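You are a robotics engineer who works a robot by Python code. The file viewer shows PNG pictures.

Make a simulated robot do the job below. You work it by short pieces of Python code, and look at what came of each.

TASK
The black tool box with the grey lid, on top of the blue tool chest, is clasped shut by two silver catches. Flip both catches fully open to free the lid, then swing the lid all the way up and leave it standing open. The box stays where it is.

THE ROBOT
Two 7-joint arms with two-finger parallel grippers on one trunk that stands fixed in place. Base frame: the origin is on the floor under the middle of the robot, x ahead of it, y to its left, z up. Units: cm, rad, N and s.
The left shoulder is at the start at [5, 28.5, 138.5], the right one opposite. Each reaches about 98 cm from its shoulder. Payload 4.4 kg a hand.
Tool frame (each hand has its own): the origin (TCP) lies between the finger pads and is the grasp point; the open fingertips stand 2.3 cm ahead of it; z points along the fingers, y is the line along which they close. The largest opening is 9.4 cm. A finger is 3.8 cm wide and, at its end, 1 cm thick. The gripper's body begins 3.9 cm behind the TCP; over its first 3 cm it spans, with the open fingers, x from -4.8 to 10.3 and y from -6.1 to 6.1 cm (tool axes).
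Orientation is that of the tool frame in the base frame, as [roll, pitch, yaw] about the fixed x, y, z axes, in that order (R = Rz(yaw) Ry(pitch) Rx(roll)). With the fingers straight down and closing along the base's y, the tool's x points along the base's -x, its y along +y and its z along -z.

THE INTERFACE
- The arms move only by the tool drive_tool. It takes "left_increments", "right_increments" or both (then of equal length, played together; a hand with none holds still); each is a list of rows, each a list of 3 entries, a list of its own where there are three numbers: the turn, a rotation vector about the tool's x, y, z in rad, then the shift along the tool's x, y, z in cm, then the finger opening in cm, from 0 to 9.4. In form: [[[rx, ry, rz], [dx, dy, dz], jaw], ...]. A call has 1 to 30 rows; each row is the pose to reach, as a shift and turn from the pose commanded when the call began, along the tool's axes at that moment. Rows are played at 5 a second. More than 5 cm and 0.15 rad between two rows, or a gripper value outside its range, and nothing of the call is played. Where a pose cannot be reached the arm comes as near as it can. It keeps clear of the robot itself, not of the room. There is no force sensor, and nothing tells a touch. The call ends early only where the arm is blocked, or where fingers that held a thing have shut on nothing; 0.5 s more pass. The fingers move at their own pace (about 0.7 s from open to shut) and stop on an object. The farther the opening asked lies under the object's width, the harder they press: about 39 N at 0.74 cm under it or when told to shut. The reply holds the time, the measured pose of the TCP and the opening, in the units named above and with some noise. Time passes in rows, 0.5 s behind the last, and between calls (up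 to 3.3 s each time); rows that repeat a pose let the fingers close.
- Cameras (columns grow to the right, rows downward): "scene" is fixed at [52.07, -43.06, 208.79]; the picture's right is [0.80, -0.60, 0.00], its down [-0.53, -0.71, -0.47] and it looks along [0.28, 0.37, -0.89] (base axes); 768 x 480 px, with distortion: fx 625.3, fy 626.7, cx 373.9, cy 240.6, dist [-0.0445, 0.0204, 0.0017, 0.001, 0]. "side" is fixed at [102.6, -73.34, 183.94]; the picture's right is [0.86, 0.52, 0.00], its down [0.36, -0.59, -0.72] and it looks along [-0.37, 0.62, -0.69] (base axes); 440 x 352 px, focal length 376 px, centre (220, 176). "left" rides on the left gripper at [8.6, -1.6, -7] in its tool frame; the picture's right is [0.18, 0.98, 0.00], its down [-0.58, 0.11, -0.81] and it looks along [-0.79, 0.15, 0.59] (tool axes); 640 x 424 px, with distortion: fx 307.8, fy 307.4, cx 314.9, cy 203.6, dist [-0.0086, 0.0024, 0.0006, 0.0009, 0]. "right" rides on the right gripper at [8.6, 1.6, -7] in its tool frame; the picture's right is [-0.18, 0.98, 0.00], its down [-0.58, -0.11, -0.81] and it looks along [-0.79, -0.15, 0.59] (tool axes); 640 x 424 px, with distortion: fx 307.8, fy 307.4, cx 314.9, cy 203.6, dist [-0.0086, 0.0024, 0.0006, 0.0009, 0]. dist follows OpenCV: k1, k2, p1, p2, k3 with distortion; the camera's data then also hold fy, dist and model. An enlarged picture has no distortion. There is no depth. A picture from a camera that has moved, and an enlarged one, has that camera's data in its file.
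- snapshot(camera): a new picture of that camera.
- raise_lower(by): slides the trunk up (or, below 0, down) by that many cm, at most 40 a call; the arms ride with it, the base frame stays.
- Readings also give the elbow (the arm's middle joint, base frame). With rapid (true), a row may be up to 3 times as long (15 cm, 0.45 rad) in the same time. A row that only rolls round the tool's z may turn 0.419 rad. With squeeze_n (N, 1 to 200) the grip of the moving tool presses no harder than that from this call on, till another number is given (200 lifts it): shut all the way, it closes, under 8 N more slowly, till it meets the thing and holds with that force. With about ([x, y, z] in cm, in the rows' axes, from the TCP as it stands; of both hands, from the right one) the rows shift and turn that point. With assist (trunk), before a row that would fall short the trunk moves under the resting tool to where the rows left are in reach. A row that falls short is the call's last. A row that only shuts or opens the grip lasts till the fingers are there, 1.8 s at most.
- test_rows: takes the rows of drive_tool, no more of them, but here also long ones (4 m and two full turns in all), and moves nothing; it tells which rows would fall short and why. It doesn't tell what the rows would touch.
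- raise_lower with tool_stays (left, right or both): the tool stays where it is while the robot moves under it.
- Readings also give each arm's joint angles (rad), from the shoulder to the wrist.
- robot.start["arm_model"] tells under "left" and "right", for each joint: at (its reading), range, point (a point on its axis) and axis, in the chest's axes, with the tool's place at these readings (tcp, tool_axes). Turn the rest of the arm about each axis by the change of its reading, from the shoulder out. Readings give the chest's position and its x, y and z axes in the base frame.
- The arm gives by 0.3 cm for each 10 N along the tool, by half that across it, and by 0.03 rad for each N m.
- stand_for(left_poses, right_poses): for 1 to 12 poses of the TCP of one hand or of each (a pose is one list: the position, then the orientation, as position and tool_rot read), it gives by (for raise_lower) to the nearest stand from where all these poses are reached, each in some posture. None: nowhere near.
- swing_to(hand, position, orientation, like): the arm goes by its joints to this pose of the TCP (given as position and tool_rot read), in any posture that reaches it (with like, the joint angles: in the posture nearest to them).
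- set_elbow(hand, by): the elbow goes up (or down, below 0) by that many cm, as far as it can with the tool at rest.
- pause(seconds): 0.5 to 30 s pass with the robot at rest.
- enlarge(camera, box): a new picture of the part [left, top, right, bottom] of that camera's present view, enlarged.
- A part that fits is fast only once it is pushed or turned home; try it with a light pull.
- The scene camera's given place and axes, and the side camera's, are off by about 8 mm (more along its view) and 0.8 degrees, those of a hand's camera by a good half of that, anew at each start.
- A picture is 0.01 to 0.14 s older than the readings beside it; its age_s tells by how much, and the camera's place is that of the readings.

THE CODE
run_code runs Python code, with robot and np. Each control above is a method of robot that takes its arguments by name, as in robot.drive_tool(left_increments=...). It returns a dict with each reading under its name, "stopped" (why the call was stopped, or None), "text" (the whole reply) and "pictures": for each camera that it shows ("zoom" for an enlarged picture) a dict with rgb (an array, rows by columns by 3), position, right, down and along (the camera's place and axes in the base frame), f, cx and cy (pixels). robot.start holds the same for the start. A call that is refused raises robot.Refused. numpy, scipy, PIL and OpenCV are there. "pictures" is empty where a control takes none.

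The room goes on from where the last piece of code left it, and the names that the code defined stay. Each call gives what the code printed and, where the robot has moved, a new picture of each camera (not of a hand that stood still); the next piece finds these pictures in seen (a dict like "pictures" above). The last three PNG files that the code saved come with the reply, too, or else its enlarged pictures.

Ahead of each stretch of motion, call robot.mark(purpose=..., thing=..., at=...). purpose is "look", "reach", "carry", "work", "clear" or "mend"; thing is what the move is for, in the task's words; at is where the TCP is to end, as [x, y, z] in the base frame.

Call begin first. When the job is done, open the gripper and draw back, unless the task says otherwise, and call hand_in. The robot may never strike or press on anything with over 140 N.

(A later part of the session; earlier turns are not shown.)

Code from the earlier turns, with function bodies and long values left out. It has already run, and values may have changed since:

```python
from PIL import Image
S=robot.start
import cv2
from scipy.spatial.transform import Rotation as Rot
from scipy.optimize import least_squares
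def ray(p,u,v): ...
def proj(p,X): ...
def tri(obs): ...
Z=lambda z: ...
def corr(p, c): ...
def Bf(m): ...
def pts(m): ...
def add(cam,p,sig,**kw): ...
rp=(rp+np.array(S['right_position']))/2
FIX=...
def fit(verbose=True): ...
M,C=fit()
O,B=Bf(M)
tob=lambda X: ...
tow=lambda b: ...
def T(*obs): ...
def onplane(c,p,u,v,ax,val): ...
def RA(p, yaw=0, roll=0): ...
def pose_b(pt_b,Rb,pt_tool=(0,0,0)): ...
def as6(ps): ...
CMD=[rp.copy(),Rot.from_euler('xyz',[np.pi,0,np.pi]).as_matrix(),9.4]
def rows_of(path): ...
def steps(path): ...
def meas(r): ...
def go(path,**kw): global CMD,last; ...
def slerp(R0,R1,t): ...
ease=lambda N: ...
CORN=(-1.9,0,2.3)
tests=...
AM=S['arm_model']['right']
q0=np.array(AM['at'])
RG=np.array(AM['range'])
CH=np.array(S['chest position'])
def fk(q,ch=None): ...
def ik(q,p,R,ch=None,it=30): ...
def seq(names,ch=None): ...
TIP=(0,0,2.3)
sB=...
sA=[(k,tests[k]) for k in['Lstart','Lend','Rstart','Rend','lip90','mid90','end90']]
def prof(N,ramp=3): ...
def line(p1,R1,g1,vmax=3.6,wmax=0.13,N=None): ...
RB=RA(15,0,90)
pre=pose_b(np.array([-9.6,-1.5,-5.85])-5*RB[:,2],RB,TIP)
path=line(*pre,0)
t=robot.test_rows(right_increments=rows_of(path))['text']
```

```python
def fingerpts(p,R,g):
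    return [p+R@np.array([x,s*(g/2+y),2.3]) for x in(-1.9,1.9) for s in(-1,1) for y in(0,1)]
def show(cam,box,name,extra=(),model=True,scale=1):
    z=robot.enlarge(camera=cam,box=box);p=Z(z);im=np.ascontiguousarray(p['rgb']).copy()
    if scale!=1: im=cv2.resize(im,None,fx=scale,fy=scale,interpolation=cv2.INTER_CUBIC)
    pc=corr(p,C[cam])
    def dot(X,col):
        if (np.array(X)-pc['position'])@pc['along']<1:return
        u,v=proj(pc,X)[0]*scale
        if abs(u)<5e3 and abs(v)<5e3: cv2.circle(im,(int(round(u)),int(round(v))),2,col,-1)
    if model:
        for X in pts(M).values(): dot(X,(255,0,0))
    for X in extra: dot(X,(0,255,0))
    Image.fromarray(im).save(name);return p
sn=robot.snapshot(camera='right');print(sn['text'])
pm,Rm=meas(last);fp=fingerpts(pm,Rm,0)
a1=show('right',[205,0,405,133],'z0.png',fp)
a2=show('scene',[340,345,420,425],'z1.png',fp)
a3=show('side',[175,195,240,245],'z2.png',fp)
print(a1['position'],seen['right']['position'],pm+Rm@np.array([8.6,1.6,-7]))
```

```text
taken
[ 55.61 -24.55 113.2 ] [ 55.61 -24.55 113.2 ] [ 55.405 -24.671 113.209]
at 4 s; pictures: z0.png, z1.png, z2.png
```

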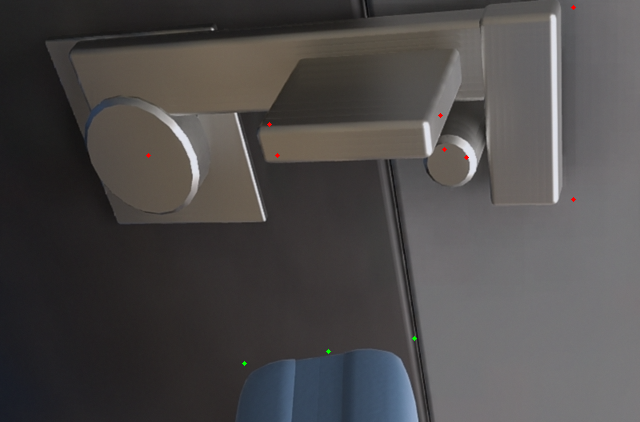

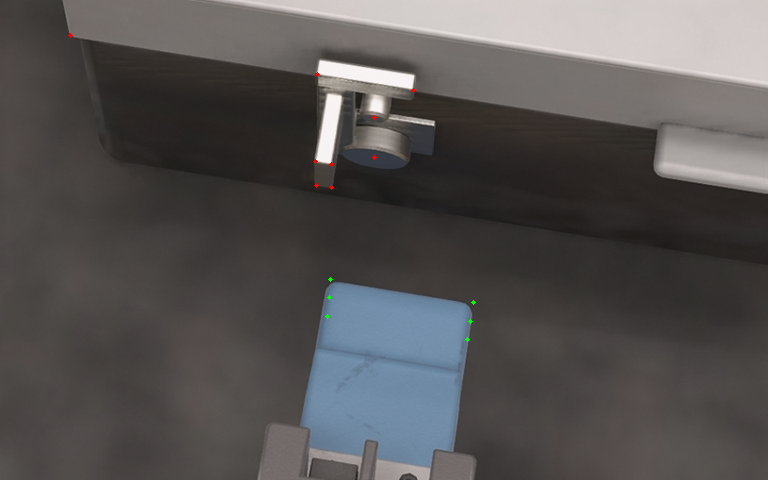

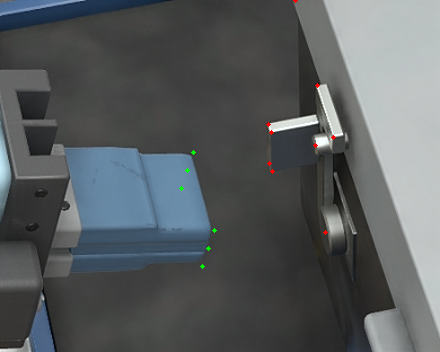

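```python
add('right',a1,4,Lpiv=(138,157),Lpin=(448,161),Lto=(430,121),Lti=(433,158),Ltob=(259,125),Ltib=(267,162),Lho=(556,4),Lhi=(557,204))
FIX+=[('scene',a2,pm+Rm@np.array([1.9,1,2.3]),(328,281),5),('scene',a2,pm+Rm@np.array([-1.9,1,2.3]),(473,303),5),
('side',a3,pm+Rm@np.array([1.9,1,2.3]),(191,154),3),('side',a3,pm+Rm@np.array([-1.9,1,2.3]),(212,229),3)]
M,C=fit();O,B=Bf(M)
print('tcp',tob(pm),'cmd',tob(CMD[0]))
def tipc(s,phi,r,n=-1.45):
    # centre of the shut fingertips whose lower outer edge rests on the tab's inner face at radius r
    f=np.radians(phi);er=np.array([np.sin(f),np.cos(f)]);et=np.array([np.cos(f),-np.sin(f)]);rr=0.3
    c=r*er+(M['tu0']-rr)*et+np.array([-(1.9-rr),0.97-rr])
    return np.array([s*(M['uc']+c[0]),n,M['zpiv']+c[1]])
rad=lambda phi:np.interp(phi,[0,20,45,70,90,120],[2.7,3.1,4.0,4.7,4.9,4.9])
for ph in range(0,100,10):print(ph,tipc(-1,ph,rad(ph)))
```

```text
{'Ox': (np.float64(78.828), np.float64(0.069)), 'Oy': (np.float64(-27.192), np.float64(0.066)), 'Oz': (np.float64(113.802), np.float64(0.119)), 'yaw': (np.float64(-0.788), np.float64(0.003)), 'W': (np.float64(19.911), np.float64(0.047)), 'D': (np.float64(20.679), np.float64(0.083)), 'Hl': (np.float64(5.331), np.float64(0.085)), 'uc': (np.float64(11.172), np.float64(0.034)), 'zpiv': (np.float64(-9.36), np.float64(0.106)), 'npiv': (np.float64(-0.927), np.float64(0.06)), 'zpin': (np.float64(-4.066), np.float64(0.092)), 'npin': (np.float64(-1.328), np.float64(0.052)), 'tu0': (np.float64(0.909), np.float64(0.032)), 'tu1': (np.float64(1.356), np.float64(0.032)), 'tn': (np.float64(-2.84), np.float64(0.042)), 'tz1': (np.float64(-3.881), np.float64(0.085)), 'tz0': (np.float64(-6.19), np.float64(0.09)), 'hu': (np.float64(1.682), np.float64(0.038)), 'hui': (np.float64(-0.98), np.float64(0.04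)), 'hn': (np.float64(-0.845), np.float64(0.044)), 'hz': (np.float64(-2.596), np.float64(0.084)), 'lu': (np.float64(3.5), np.float64(50.0)), 'ln': (np.float64(-1.8), np.float64(50.0)), 'lz': (np.float64(-4.0), np.float64(50.0))}
{'scene': array([-0.091,  0.186, -0.275, -0.001, -0.   , -0.011]), 'side': array([-0.514,  0.428, -0.16 ,  0.002, -0.004,  0.002]), 'left': array([ 0.125, -0.052,  0.014,  0.001,  0.002,  0.001]), 'right': array([ 0.056, -0.074, -0.348, -0.008, -0.002, -0.009])}
rms 0.3949270547774619
tcp [-9.694 -8.493 -3.942] cmd [-9.587 -8.605 -3.88 ]
0 [-10.181  -1.45   -5.99 ]
10 [-10.675  -1.45   -5.94 ]
20 [-11.204  -1.45   -5.985]
30 [-11.829  -1.45   -5.998]
40 [-12.494  -1.45   -6.155]
50 [-13.135  -1.45   -6.496]
60 [-13.704  -1.45   -7.008]
70 [-14.197  -1.45   -7.655]
80 [-14.404  -1.45   -8.457]
90 [-14.472  -1.45   -9.299]
at 4 s; pictures: none, as the robot has not moved
```

```python
def tip_of(c): return tob(c[0]+c[1]@np.array(TIP))
def P3(b,Rb,g,pt=TIP):
    p,R=pose_b(b,Rb,pt);return (p,R,g)
a=tip_of(CMD);b=np.array([-9.7,-1.55,-5.95])
path=[P3(a+(b-a)*t,RB,0) for t in(0.2,0.55,0.85,1)]+[P3(tipc(-1,ph,rad(ph),-1.55),RB,0) for ph in(0,10,21,32,43,54,64,73,80)]
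print(steps(path),robot.test_rows(right_increments=rows_of(path))['text'])
robot.mark(purpose='work',thing='left silver catch',at=[float(x) for x in path[-1][0]])
go(path)
def catchpts(s,phi):
    f=np.radians(phi);er=np.array([s*np.sin(f),0,np.cos(f)]);et=np.array([s*np.cos(f),0,-np.sin(f)]);c=np.array([s*M['uc'],0,M['zpiv']]);N=np.array([0,1,0])
    L=[(M[z]-M['zpiv'],M[t],M['tn']) for z in('tz0','tz1') for t in('tu0','tu1')]+[(M['hz']-M['zpiv'],M[t],M['hn']) for t in('hu','hui')]
    return [tow(c+r*er+t*et+n*N) for r,t,n in L]
pm,Rm=meas(last)
a1=show('right',[160,0,480,212],'z0.png',catchpts(-1,80))
a2=show('scene',[320,335,400,405],'z1.png',catchpts(-1,80))
a3=show('side',[185,190,250,240],'z2.png',catchpts(-1,80))
```

```text
(np.float64(1.7691044608747752), 0.0005634535482481407) every row is in reach
stopped None | t 6.5 | tcp box [-14.458  -3.768  -7.782] err box [-0.053  0.003  0.079] rot err [-0.002 -0.003  0.002] grip 0.0 q [0.667, 0.782, -1.026, 1.691, -2.091, 0.175, -1.667] elbow [-17.072 -59.113   0.868] chest [0.0, -0.12, 138.51]
at 6 s; pictures: scene, right, side, z0.png, z1.png, z2.png
```

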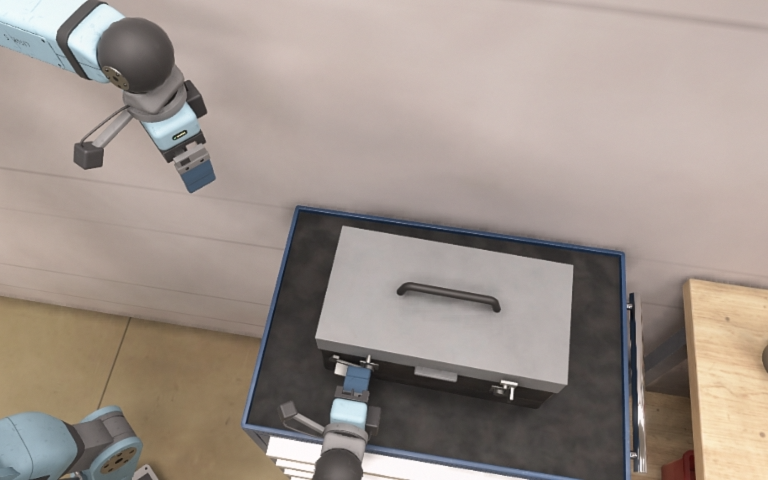

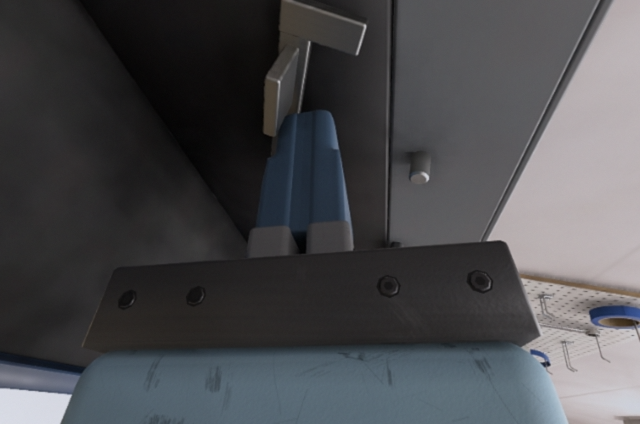

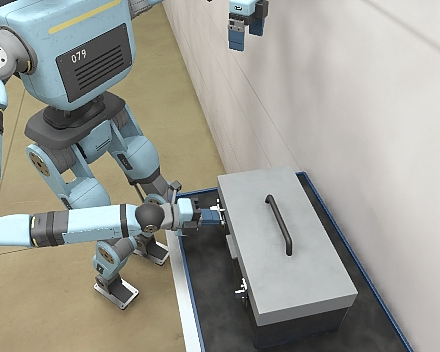

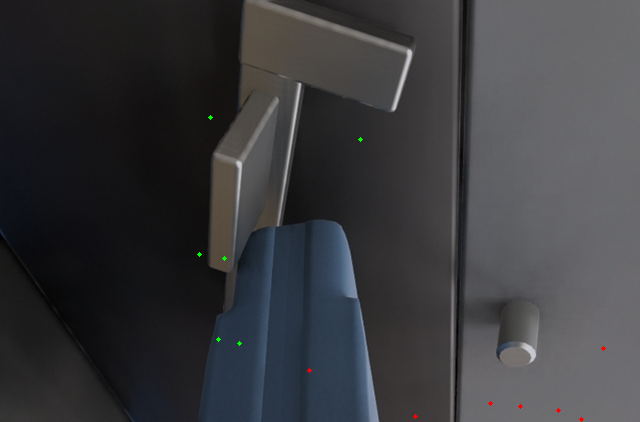

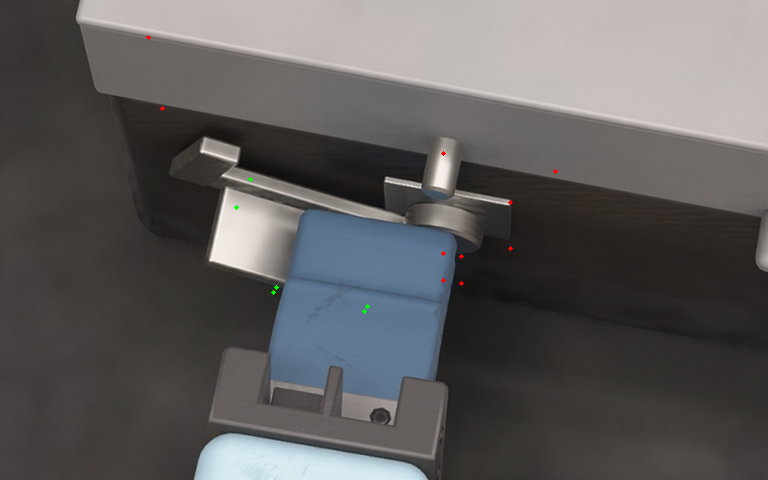

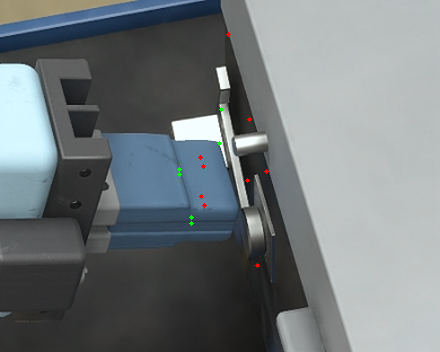

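```python
M0=dict(M);O0,B0=O.copy(),B.copy()
b1=show('scene',[300,210,590,420],'z0.png',model=False)
b2=show('side',[235,250,375,352],'z1.png',model=False)
b3=show('side',[200,150,320,250],'z2.png',model=False)
```

```text
at 6 s; pictures: z0.png, z1.png, z2.png
```

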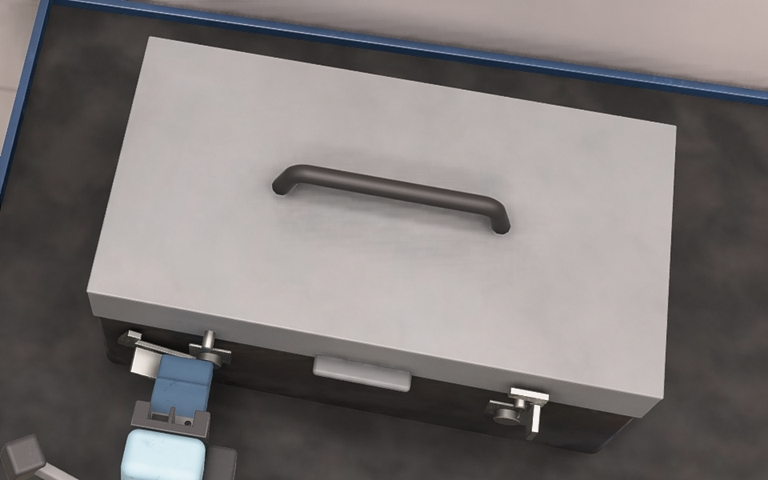

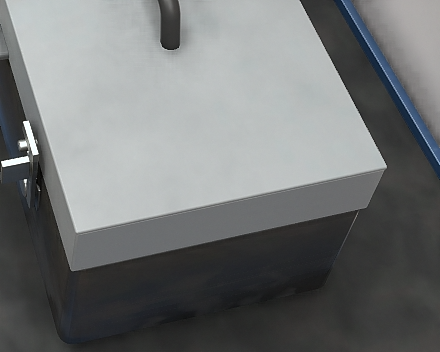

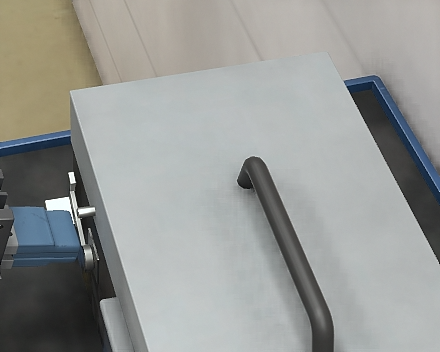

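```python
def refit(obs):
    global M,O,B
    def res(x):
        m=dict(M);m.update(Ox=x[0],Oy=x[1],yaw=x[2]);Q=pts(m);r=[]
        for cam,p,s,d in obs:
            for k,uv in d.items(): r+=list((proj(corr(p,C[cam]),Q[k])[0]-uv)/s)
        return np.array(r)
    s=least_squares(res,[M['Ox'],M['Oy'],M['yaw']],x_scale='jac')
    M=dict(M);M.update(Ox=s.x[0],Oy=s.x[1],yaw=s.x[2]);O,B=Bf(M)
    print('res',np.round(s.fun,1));print('front shift',(O-O0)@B0,'centre shift',(tow([0,10.3,0])-O0)@B0-[0,10.3,0],'turn deg',np.degrees(M['yaw']-M0['yaw']))
refit([('scene',b1,1.5,dict(BL=(149,37),BR=(676,126),FR=(663,398),FL=(87,291),FLb=(93,314),FRb=(642,418))),
('side',b2,2,dict(FR=(75,234),FRb=(72,271),BR=(386,168),BRb=(366,207))),('side',b3,2,dict(FL=(70,90),BL=(327,52))),
('right',a1,3,dict(Lpin=(516,355))),('scene',a2,3,dict(Lpin=(437,194),FLb=(97,91))),('side',a3,3,dict(Lpin=(236,145)))])
CN=['tib','tob','ti','to','ho','hi']
def angle(s,obs):
    def res(x):
        Q=dict(zip(CN,catchpts(s,x[0])));r=[]
        for cam,p,sg,d in obs:
            for k,uv in d.items(): r+=list((proj(corr(p,C[cam]),Q[k])[0]-uv)/sg)
        return np.array(r)
    f=least_squares(res,[80.]);print('angle',f.x,np.round(f.fun,1));return f.x[0]
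angle(-1,[('right',a1,3,dict(ti=(238,160),to=(213,152),tib=(230,272),tob=(209,265),hi=(411,47)))])
angle(-1,[('scene',a2,3,dict(ti=(209,260),hi=(200,148),ho=(170,173)))])
print('tip',tip_of(CMD),tip_of(meas(last)))
for ph in range(60,125,5):print(ph,tipc(-1,ph,rad(ph)),tipc(-1,ph,3.2))
```

```text
res [ 0.3 -0.6 -0.4 -0.1 -0.3 -0.  -0.  -0.2 -0.2  0.4 -0.4 -0.3  1.  -0.6
 -0.3  0.2 -0.1  0.2  0.1  0.7  0.6  0.4  0.5  0.2  3.7  1.9 -0.1 -0.2
 -0.8 -0.4 -0.4  0.4]
front shift [-1.708 -0.393  0.   ] centre shift [-1.405 -0.398  0.   ] turn deg -1.687708837627171
angle [72.033] [ 0.2  2.  -1.1  1.9  1.7  1.8  0.8  1.8 -0.6 -0.1]
angle [67.959] [-0.1  0.   0.8  1.2 -0.6  0.3]
tip [-12.657  -1.53   -8.457] [-12.703  -1.527  -8.374]
60 [-13.704  -1.45   -7.008] [-12.648  -1.45   -7.618]
65 [-13.962  -1.45   -7.315] [-12.729  -1.45   -7.89 ]
70 [-14.197  -1.45   -7.655] [-12.787  -1.45   -8.168]
75 [-14.317  -1.45   -8.049] [-12.82  -1.45  -8.45]
80 [-14.404  -1.45   -8.457] [-12.829  -1.45   -8.735]
85 [-14.456  -1.45   -8.874] [-12.812  -1.45   -9.018]
90 [-14.472  -1.45   -9.299] [-12.772  -1.45   -9.299]
95 [-14.4    -1.45   -9.724] [-12.706  -1.45   -9.576]
100 [-14.291  -1.45  -10.141] [-12.617  -1.45   -9.846]
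105 [-14.147  -1.45  -10.547] [-12.505  -1.45  -10.107]
110 [-13.968  -1.45  -10.939] [-12.37   -1.45  -10.357]
115 [-13.755  -1.45  -11.313] [-12.214  -1.45  -10.595]
120 [-13.51   -1.45  -11.668] [-12.038  -1.45  -10.818]
at 6 s; pictures: none, as the robot has not moved
```

```python
RB=RA(15,0,90)
Rn=B.T@CMD[1]
path=[P3((-13.2,-1.55,-7.95),slerp(Rn,RB,.4),0),P3(tipc(-1,70,4.6,-1.55),slerp(Rn,RB,.8),0)]+[P3(tipc(-1,ph,4.7,-1.55),RB,0) for ph in(78,86,92)]
robot.mark(purpose='work',thing='left silver catch',at=[float(x) for x in path[-1][0]])
go(path)
a1=show('right',[160,0,480,212],'z0.png',catchpts(-1,90))
a2=show('scene',[320,335,400,405],'z1.png',catchpts(-1,90))
a3=show('side',[185,190,250,240],'z2.png',catchpts(-1,90))
```

```text
stopped None | t 7.7 | tcp box [-14.457  -3.942  -7.802] err box [-0.209 -0.17   1.066] rot err [-0.022  0.002  0.003] grip 0.0 q [0.55, 0.726, -0.894, 1.728, -2.238, 0.227, -1.606] elbow [-16.132 -59.39   -2.402] chest [-0.33, -0.09, 138.59]
at 8 s; pictures: scene, right, left, side, z0.png, z1.png, z2.png
```

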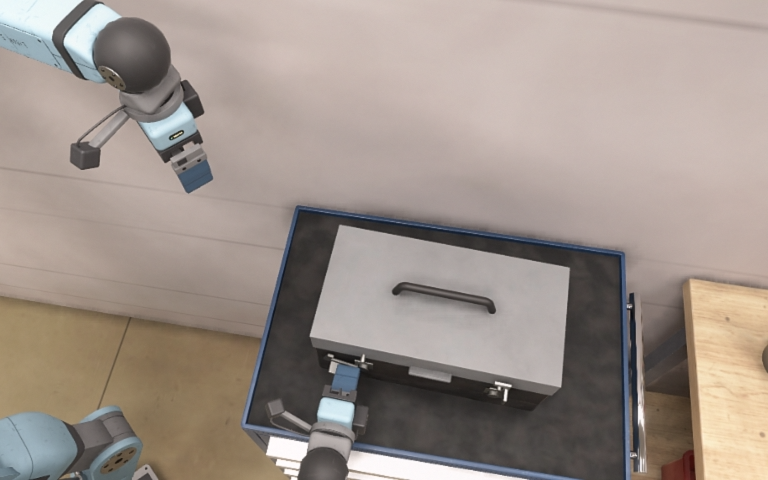

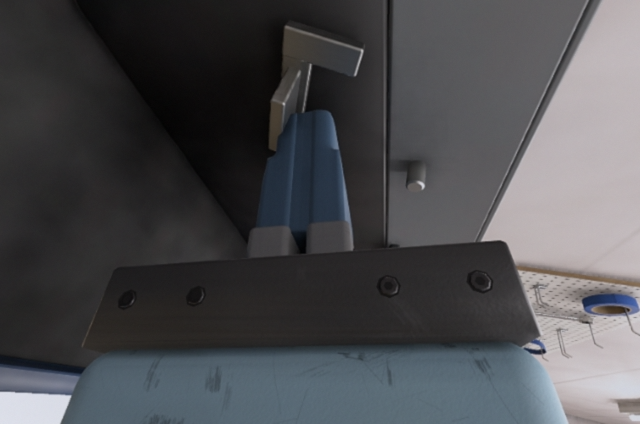

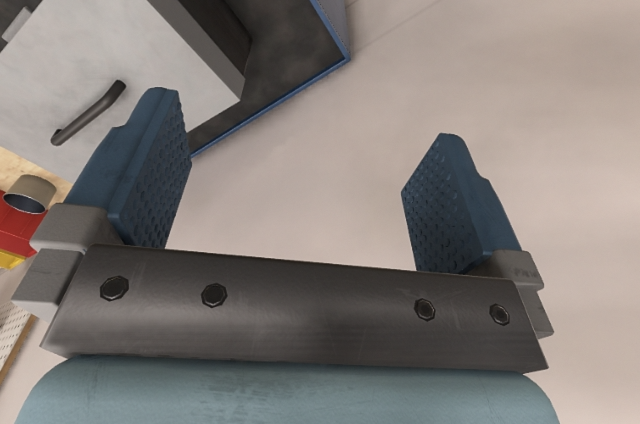

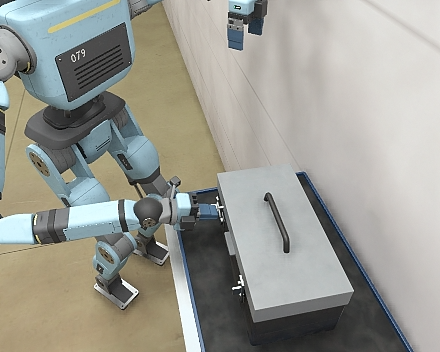

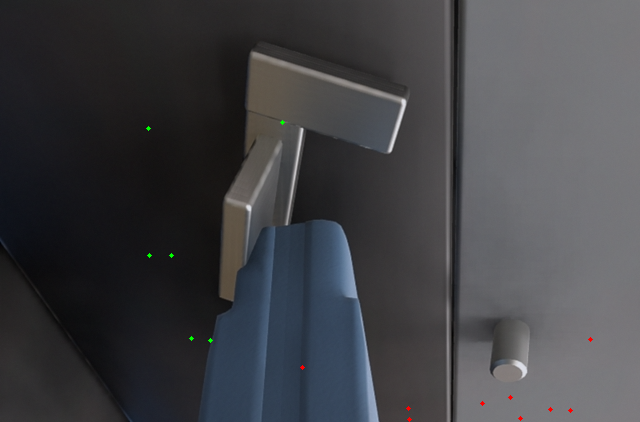

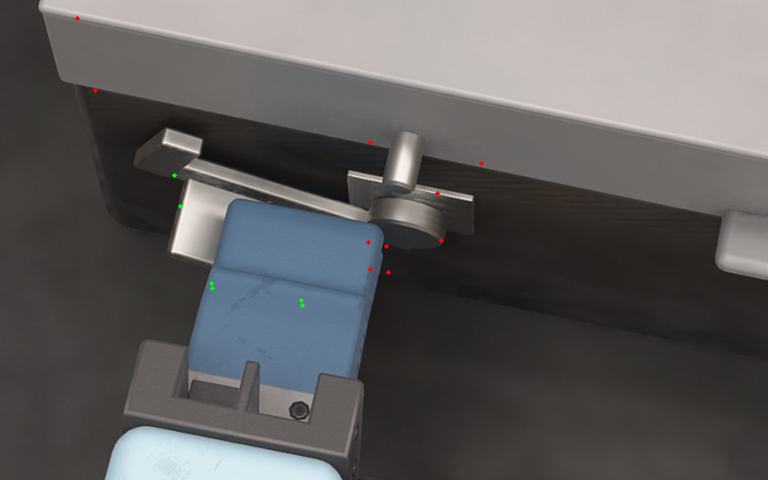

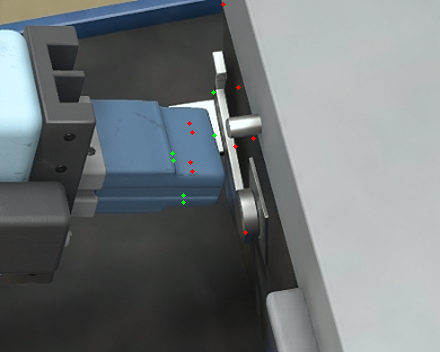

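```python
print(last['text'])
b1=show('scene',[300,210,590,420],'z0.png',model=False)
b2=show('side',[235,250,375,352],'z1.png',model=False)
b3=show('side',[200,150,320,250],'z2.png',model=False)
```

```text
t: 7.7
left_position: [59.31, 9.82, 144.37]
left_tool_rot: [-3.141, 0.005, -3.138]
left_grip_width: 9.4
left_joint angles: [2.044, 0.433, -1.7, 1.538, -1.147, 1.658, -2.044]
left_elbow: [39.83, 44.14, 156.19]
right_position: [64.58, -18.41, 106.0]
right_tool_rot: [1.811, -0.003, 2.325]
right_grip_width: 0.0
right_joint angles: [0.55, 0.726, -0.894, 1.728, -2.238, 0.227, -1.606]
right_elbow: [22.99, -55.12, 111.4]
right joints allow a turn about the tool's z of: [3.84, -2.094]
trunk travel left (down, up): [-46.5, 9.9]
chest position: [-0.33, -0.09, 138.59]
chest axes: [[1.0, 0.0, 0.0027], [0.0, 1.0, -0.0006], [-0.0027, 0.0006, 1.0]]
at 8 s; pictures: z0.png, z1.png, z2.png
```

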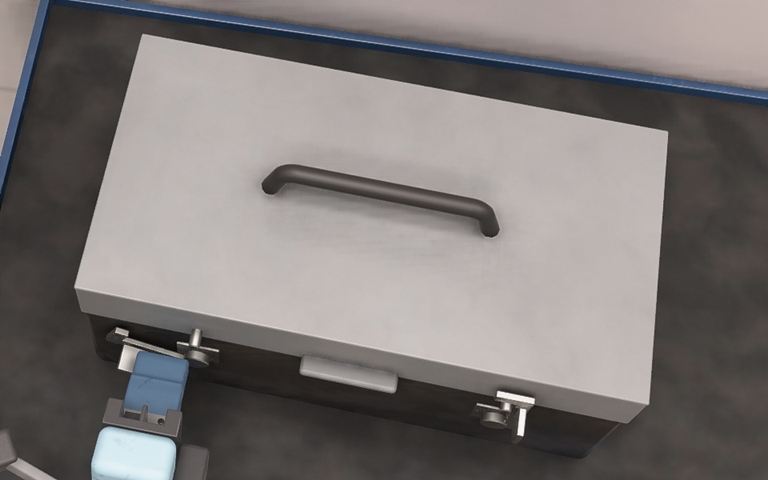

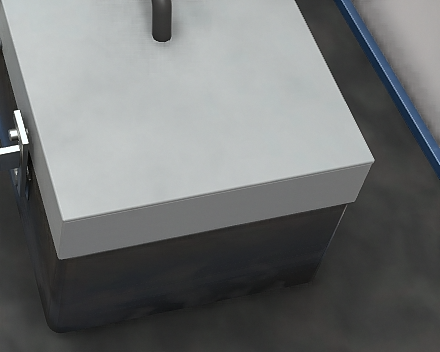

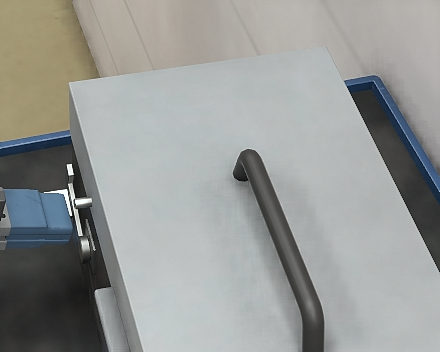

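```python
refit([('scene',b1,1.5,dict(BL=(142,34),BR=(668,131),FR=(649,404),FL=(75,287),FLb=(82,311),FRb=(627,424))),
('side',b2,2,dict(FR=(62,221),FRb=(59,259),BR=(374,161),BRb=(355,201))),('side',b3,2,dict(FL=(69,82),BL=(324,46))),
('right',a1,5,dict(Lpin=(508,372))),('scene',a2,3,dict(Lpin=(398,190),FLb=(62,80))),('side',a3,3,dict(Lpin=(229,128)))])
angle(-1,[('right',a1,3,dict(ti=(247,204),to=(224,198),tob=(220,298),hi=(405,99),ho=(251,51)))])
angle(-1,[('scene',a2,3,dict(ti=(171,251),hi=(163,139),ho=(134,163)))])
print('tip',tip_of(CMD),tip_of(meas(last)))
from scipy.interpolate import CubicSpline,PchipInterpolator
def curve(W,N,ramp=3):
    W=np.array(W,float);d=np.r_[0,np.cumsum(np.linalg.norm(np.diff(W,axis=0),axis=1))]
    f=PchipInterpolator(d,W);s=prof(N,ramp);return f(s*d[-1]),s
a=tip_of(CMD);Rn=B.T@CMD[1]
for RR in(RA(15,0,90),RA(15,0,100),RA(10,0,90)):
    Wp,s=curve([a,a+[0.2,-0.1,2.0],a+[1.0,-2.8,3.0],(0,-5.0,-5.6),(8.8,-4.4,-5.4),(9.4,-3.6,-5.5)],13)
    path=[P3(w,slerp(Rn,RR,t),0) for w,t in zip(Wp,s)]
    ext=[P3((9.7,-1.55,-5.95),RR,0)]+[P3(tipc(1,ph,rad(ph),-1.55),RR,0) for ph in(0,20,40,60,70)]+[P3(tipc(1,70,4.7,-1.55)+[2.5,0,0],RR,0)]
    print(steps(path),robot.test_rows(right_increments=rows_of(path+ext))['text'])
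print(Wp)
```

```text
res [ 0.2  0.1 -0.5  0.2 -0.4 -0.2 -0.3  0.3 -0.8  0.3  0.7 -0.6  1.   0.
 -0.   0.4 -0.3  0.6 -0.3  0.7  0.3  0.4  1.2  0.8  1.   0.7 -0.1 -0.3
 -1.   0.  -0.3  0.2]
front shift [-2.623 -0.618  0.   ] centre shift [-2.153 -0.629  0.   ] turn deg -2.614783196638814
angle [71.101] [ 1.1  2.5 -0.1  1.9  0.3  0.8 -0.1  1.1 -1.7  2. ]
angle [67.619] [ 0.   0.3  1.1  1.4 -0.5  0.7]
tip [-13.317  -1.514  -9.463] [-13.527  -1.675  -8.349]
(np.float64(3.1213850093729962), 0.001555817305343236) every row is in reach
(np.float64(3.1213804559892186), 0.017250106022379808) every row is in reach
(np.float64(3.120802755295538), 0.008533933041720938) every row is in reach
[[-13.282  -1.525  -8.717]
 [-13.105  -1.626  -7.422]
 [-12.517  -4.029  -6.559]
 [-11.151  -4.547  -6.218]
 [ -8.78   -4.765  -5.982]
 [ -5.818  -4.905  -5.812]
 [ -2.696  -4.979  -5.689]
 [  0.153  -5.     -5.595]
 [  2.937  -4.956  -5.51 ]
 [  5.748  -4.809  -5.44 ]
 [  7.964  -4.56   -5.404]
 [  9.055  -4.185  -5.424]
 [  9.4    -3.6    -5.5  ]]
at 8 s; pictures: scene, side
```

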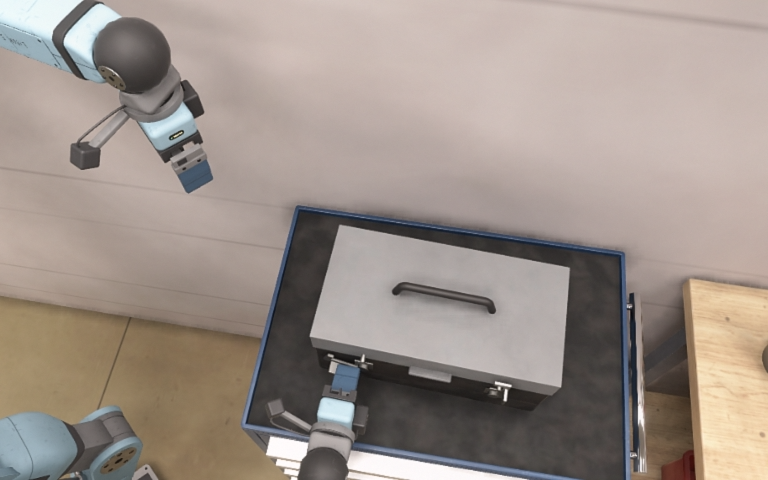

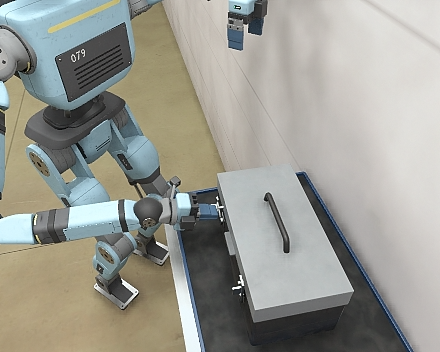

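```python
path=[P3(w,slerp(Rn,RB,t),0) for w,t in zip(Wp,s)]
robot.mark(purpose='reach',thing='right silver catch',at=[float(x) for x in path[-1][0]])
go(path)
pm,Rm=meas(last);fp=fingerpts(pm,Rm,0)
b1=show('scene',[300,210,590,420],'z0.png',catchpts(-1,69))
a1=show('right',[180,60,440,232],'z1.png',fp)
a2=show('scene',[460,365,540,435],'z2.png',fp)
```

```text
stopped None | t 11.0 | tcp box [ 9.304 -5.881 -4.892] err box [-0.096 -0.06   0.013] rot err [ 0.     0.005 -0.   ] grip 0.0 q [0.759, 0.738, -0.782, 1.218, -1.031, 0.52, -2.772] elbow [-10.38  -55.976   2.568] chest [0.04, 0.06, 138.55]
at 11 s; pictures: scene, right, left, side, z0.png, z1.png, z2.png
```

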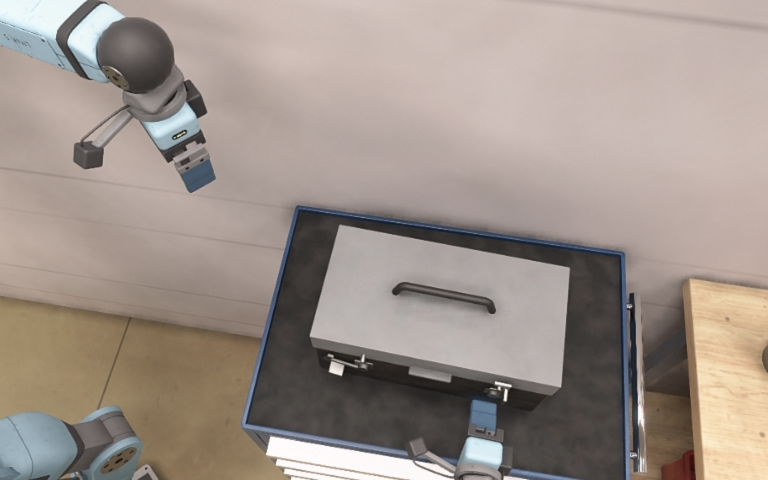

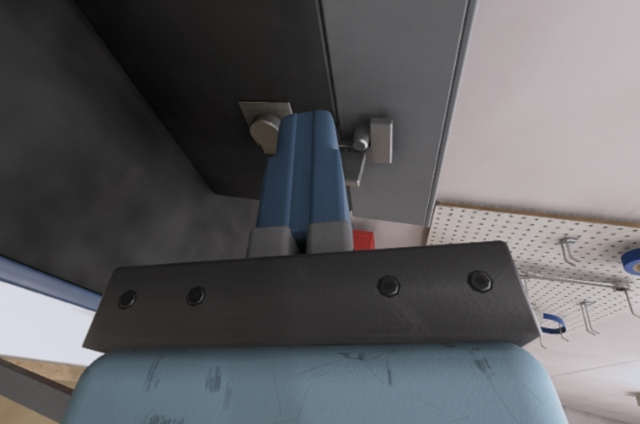

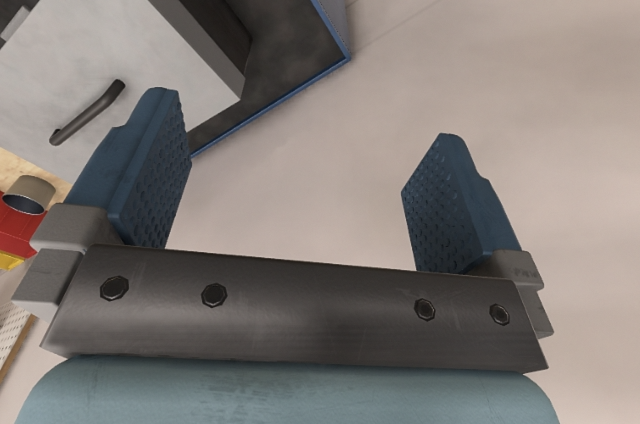

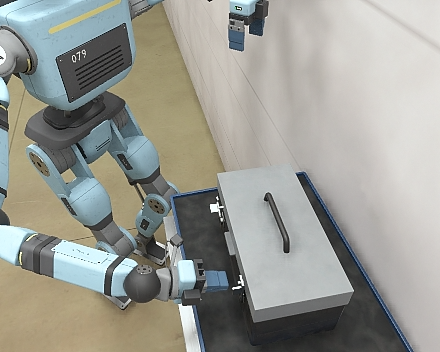

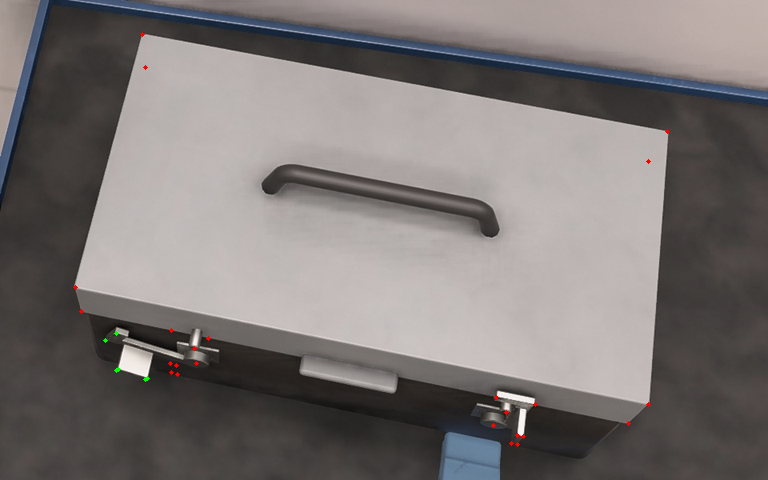

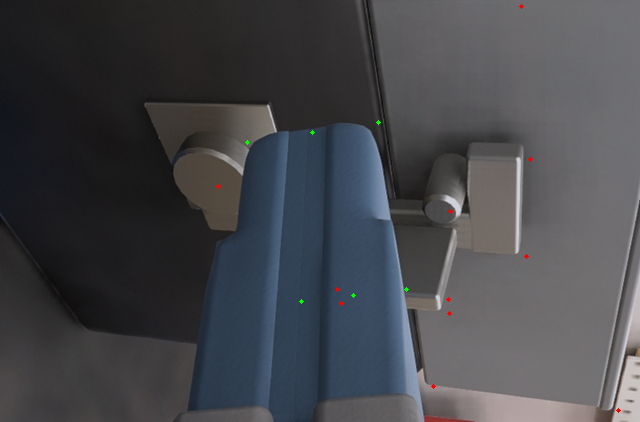

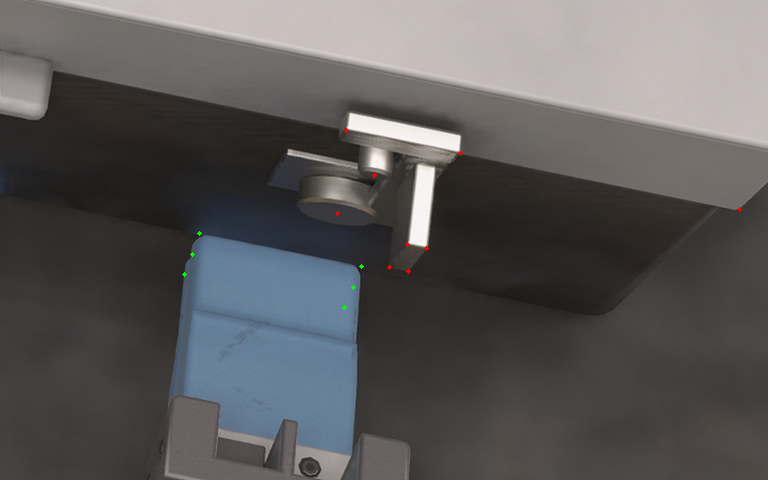

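```python
path=[P3((9.55,-2.7,-5.85),RB,0),P3((9.8,-1.7,-6.05),RB,0)]+[P3(tipc(1,ph,rad(ph),-1.52)+[0.08,0,-0.1],RB,0) for ph in(0,10,21,32,43,54,63,69,72)]
print(steps(path),robot.test_rows(right_increments=rows_of(path))['text'])
robot.mark(purpose='work',thing='right silver catch',at=[float(x) for x in path[-1][0]])
go(path)
pm,Rm=meas(last);fp=fingerpts(pm,Rm,0)
b1=show('scene',[300,210,590,420],'z0.png',model=False)
a3=show('side',[215,268,285,328],'z1.png',model=False)
a2=show('scene',[480,365,560,435],'z2.png',catchpts(1,69))
```

```text
(np.float64(1.0500000000000025), 3.956438481078521e-17) every row is in reach
stopped None | t 13.4 | tcp box [14.164 -3.756 -7.252] err box [-0.165 -0.015  0.064] rot err [-0.001  0.008 -0.   ] grip 0.0 q [0.829, 0.599, -0.71, 0.915, -0.988, 0.67, -2.958] elbow [-11.068 -49.786   1.968] chest [-0.0, 0.08, 138.55]
at 13 s; pictures: scene, right, side, z0.png, z1.png, z2.png
```

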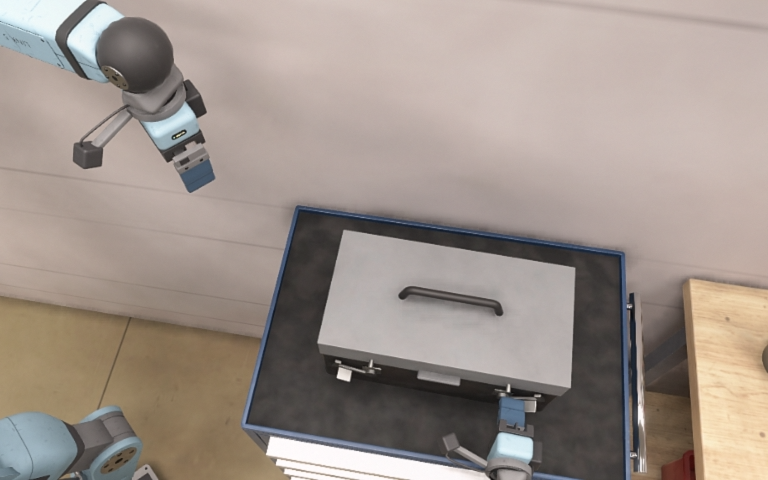

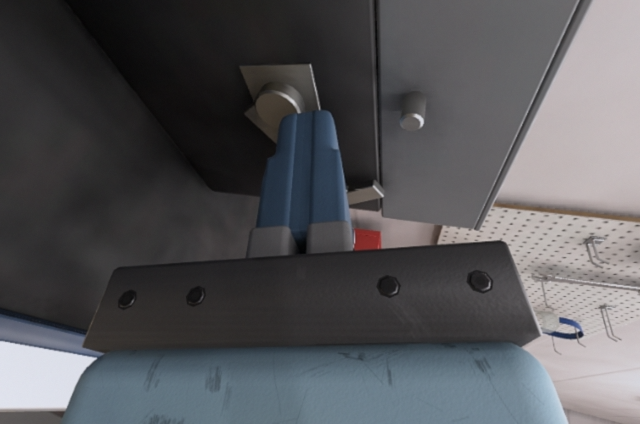

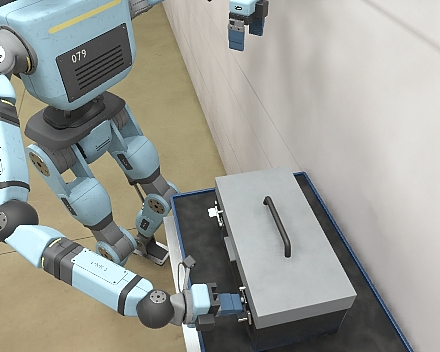

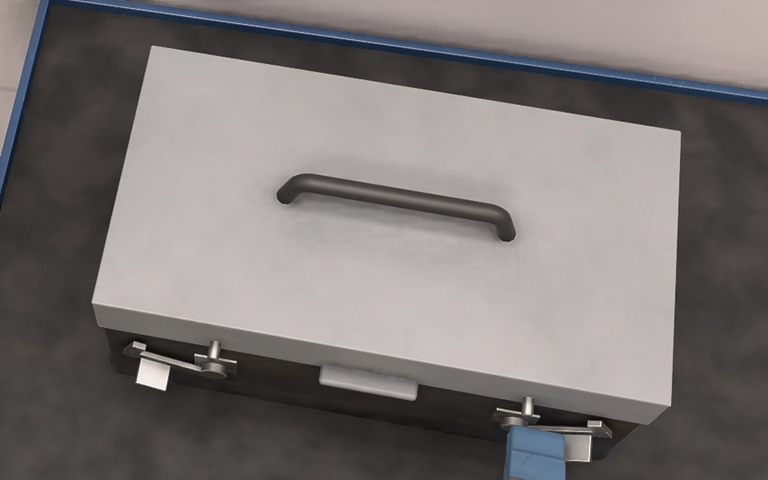

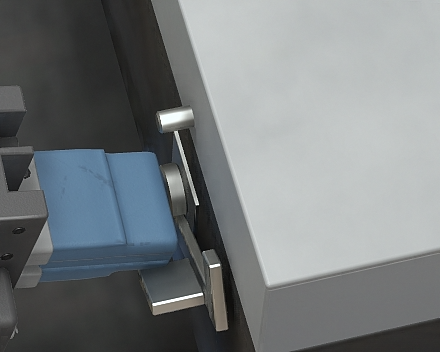

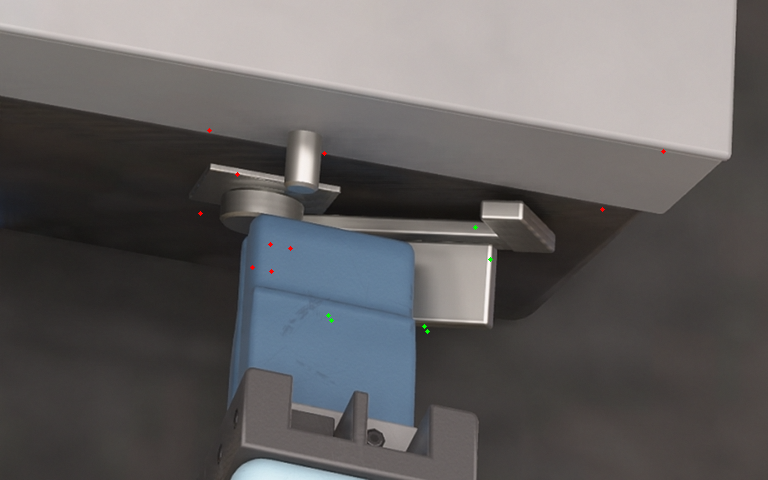

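```python
refit([('scene',b1,1.5,dict(BL=(152,46),BR=(681,131),FR=(671,406),FL=(92,302),FLb=(98,326),FRb=(648,426))),
('side',a3,3,dict(FR=(266,290),Rpin=(160,123))),('scene',a2,3,dict(Rpin=(300,188),FRb=(663,213),FR=(731,159))),('right',seen['right'],2,dict(Rpin=(412,122)))])
angle(1,[('side',a3,3,dict(ti=(152,306),to=(154,316),hi=(208,252),ho=(216,331)))])
angle(1,[('scene',a2,3,dict(ti=(488,323),to=(494,328),hi=(523,219),ho=(555,251)))])
angle(1,[('right',seen['right'],2,dict(hi=(384,194)))])
print('tip',tip_of(CMD),tip_of(meas(last)))
for ph in range(55,80,5):print(ph,tipc(1,ph,3.2),tipc(1,ph,3.6),tipc(1,ph,4.0))
a1=show('right',[220,40,460,230],'z0.png',catchpts(1,69))
a3=show('side',[215,268,285,328],'z1.png',catchpts(1,69))
a2=show('scene',[480,365,560,435],'z2.png',catchpts(1,69))
```

```text
res [ 0.2 -0.5 -0.4  0.5 -0.5 -0.2  0.1  0.  -0.3 -0.4  0.5 -0.7  0.6 -0.5
 -0.7  0.5  0.1  0.3  0.4  0.4 -0.9 -0.8  2.4  1.5]
front shift [-1.185 -0.988  0.   ] centre shift [-0.961 -0.991  0.   ] turn deg -1.246912193025849
angle [56.725] [-0.6 -1.7 -0.9 -1.3 -0.5  2.9 -0.5 -1. ]
angle [59.353] [-0.8  0.7 -0.9  0.8 -1.2  0.5 -0.6  0.9]
angle [60.503] [1.  3.1]
tip [12.843 -1.522 -7.911] [12.659 -1.533 -7.846]
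55 [12.542 -1.45  -7.354] [12.87  -1.45  -7.124] [13.198 -1.45  -6.895]
60 [12.648 -1.45  -7.618] [12.994 -1.45  -7.418] [13.34  -1.45  -7.218]
65 [12.729 -1.45  -7.89 ] [13.092 -1.45  -7.721] [13.454 -1.45  -7.552]
70 [12.787 -1.45  -8.168] [13.163 -1.45  -8.031] [13.539 -1.45  -7.895]
75 [12.82 -1.45 -8.45] [13.207 -1.45  -8.347] [13.593 -1.45  -8.243]
at 13 s; pictures: z0.png, z1.png, z2.png
```

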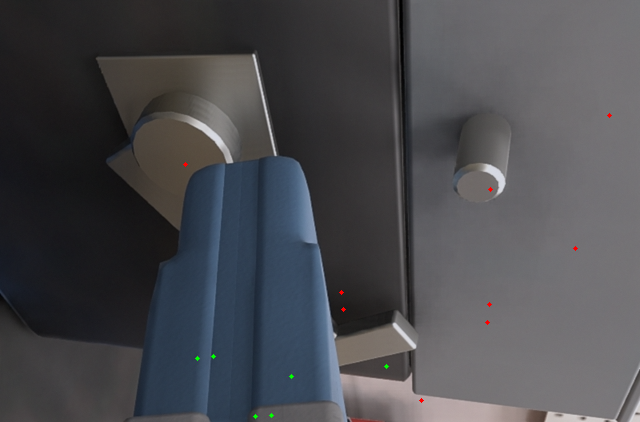

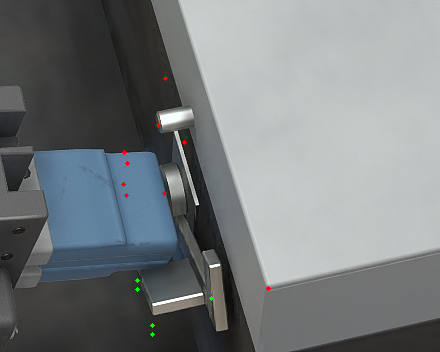

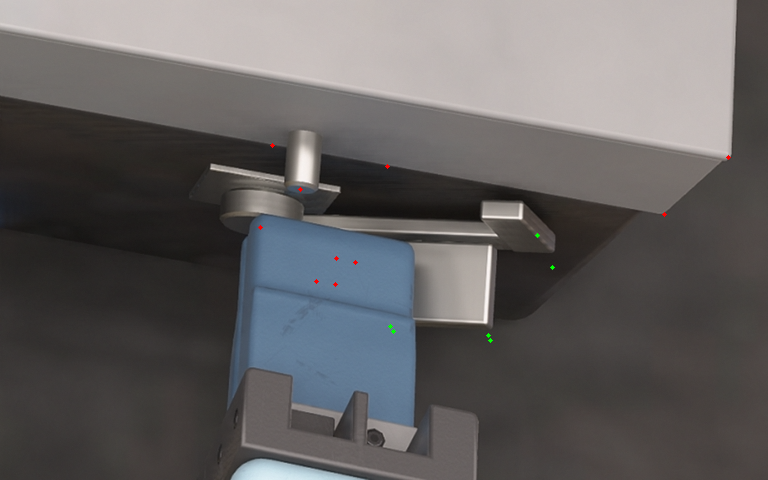

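```python
Rn=B.T@CMD[1]
path=[P3((13.1,-1.5,-8.15),Rn,0),P3((13.3,-1.5,-8.45),Rn,0),P3((13.4,-1.5,-8.7),Rn,0)]
t=robot.test_rows(right_increments=rows_of(path))['text'];print(t)
if 'every row' in t:
    robot.mark(purpose='work',thing='right silver catch',at=[float(x) for x in path[-1][0]])
    go(path)
    b1=show('scene',[300,210,590,420],'z0.png')
    a3=show('side',[215,268,285,328],'z1.png',catchpts(1,69))
    a2=show('scene',[480,365,560,435],'z2.png',catchpts(1,69))
```

```text
every row is in reach
stopped None | t 14.5 | tcp box [13.091 -3.715 -8.012] err box [-0.256  0.006  0.093] rot err [-0.003  0.005 -0.   ] grip 0.0 q [0.834, 0.579, -0.695, 0.869, -0.979, 0.689, -2.997] elbow [-13.861 -48.614   1.718] chest [-0.08, 0.19, 138.56]
at 14 s; pictures: scene, right, side, z0.png, z1.png, z2.png
```

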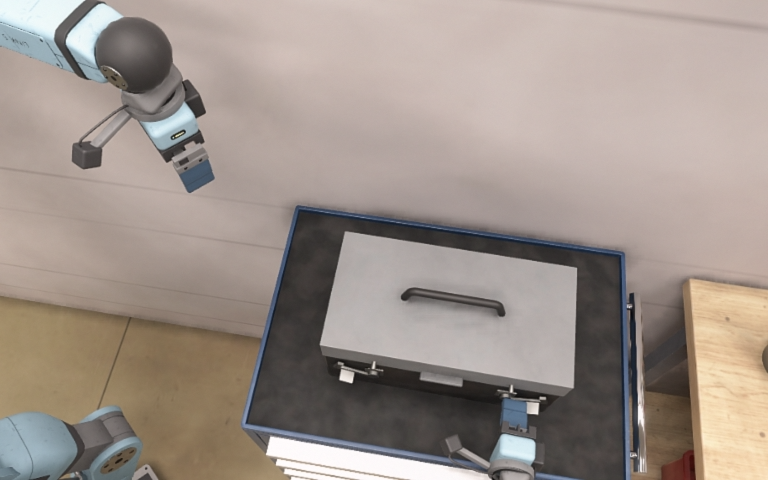

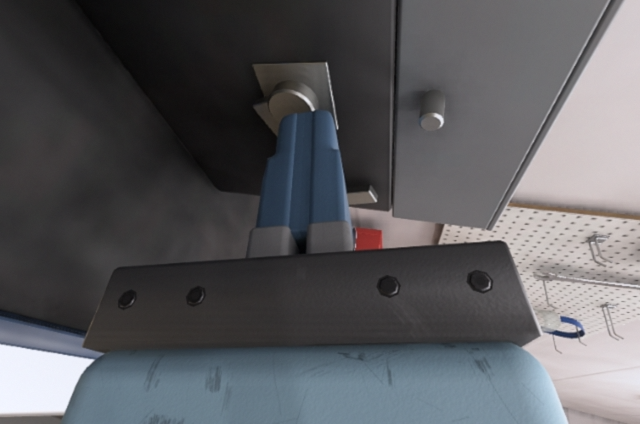

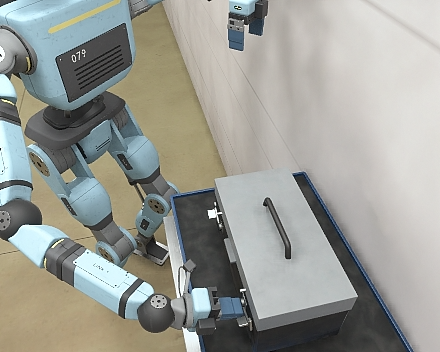

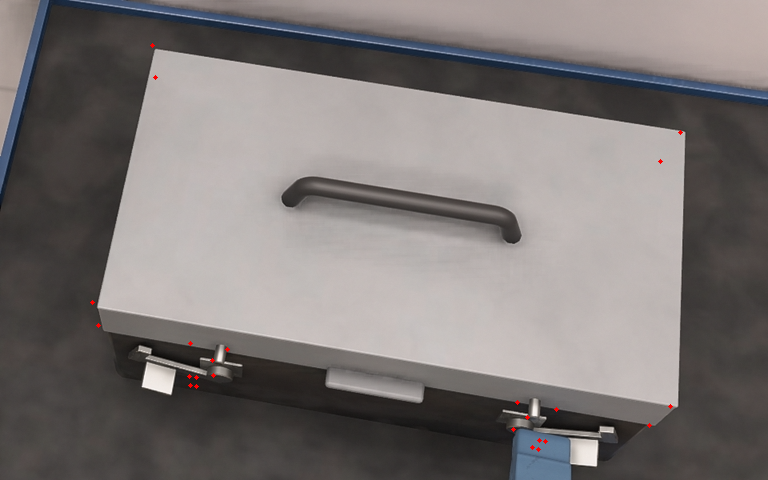

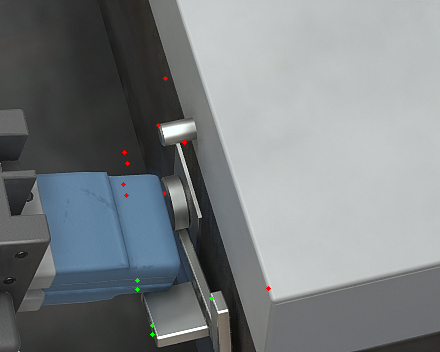

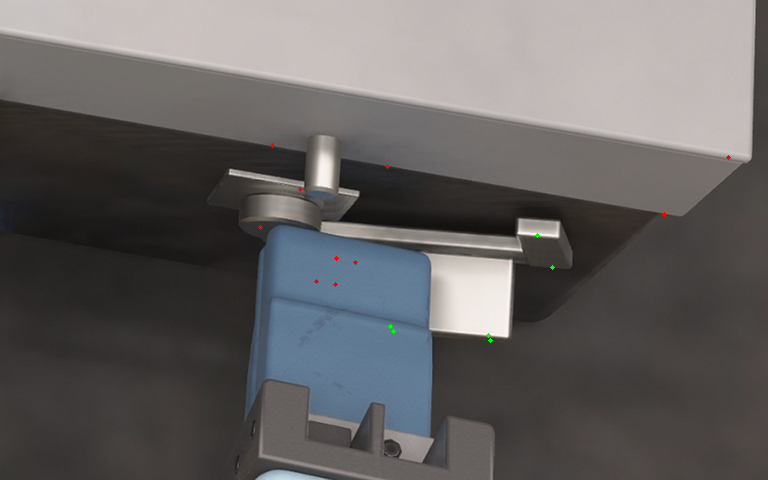

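```python
refit([('scene',b1,1.5,dict(BL=(155,49),BR=(685,131),FR=(678,406),FL=(97,307),FLb=(103,330),FRb=(655,426))),
('side',a3,3,dict(FR=(272,301),Rpin=(163,135))),('scene',a2,3,dict(Rpin=(319,194),FRb=(682,216),FR=(751,161)))])
angle(1,[('side',a3,3,dict(ti=(156,338),to=(158,347),hi=(216,294)))])
angle(1,[('scene',a2,3,dict(ti=(508,336),to=(512,341),hi=(560,235),ho=(572,268)))])
angle(1,[('right',seen['right'],2,dict(hi=(378,200)))])
print('tip',tip_of(CMD),tip_of(meas(last)))
c1=show('scene',[320,340,400,400],'z0.png',catchpts(-1,69))
c3=show('side',[190,190,245,234],'z1.png',catchpts(-1,69))
c2=show('scene',[480,365,560,435],'z2.png',catchpts(1,69))
```

```text
res [ 0.3 -0.  -0.4  0.7 -0.6  0.2  0.4 -0.1 -0.1  0.1  0.2 -0.2  0.2  0.1
 -0.9  0.3  0.3 -0.   0.5  0.1 -0.8 -0.8]
front shift [-0.733 -1.116  0.   ] centre shift [-0.588 -1.117  0.   ] turn deg -0.8087310079493275
angle [65.832] [-0.4 -2.2 -0.7 -1.9 -0.6  2.4]
angle [68.124] [-0.   0.5 -0.4  0.5 -1.6  0.6 -0.3  0.1]
angle [71.091] [0.1 0.7]
tip [12.934 -1.482 -8.7  ] [12.666 -1.472 -8.602]
at 14 s; pictures: z0.png, z1.png, z2.png
```

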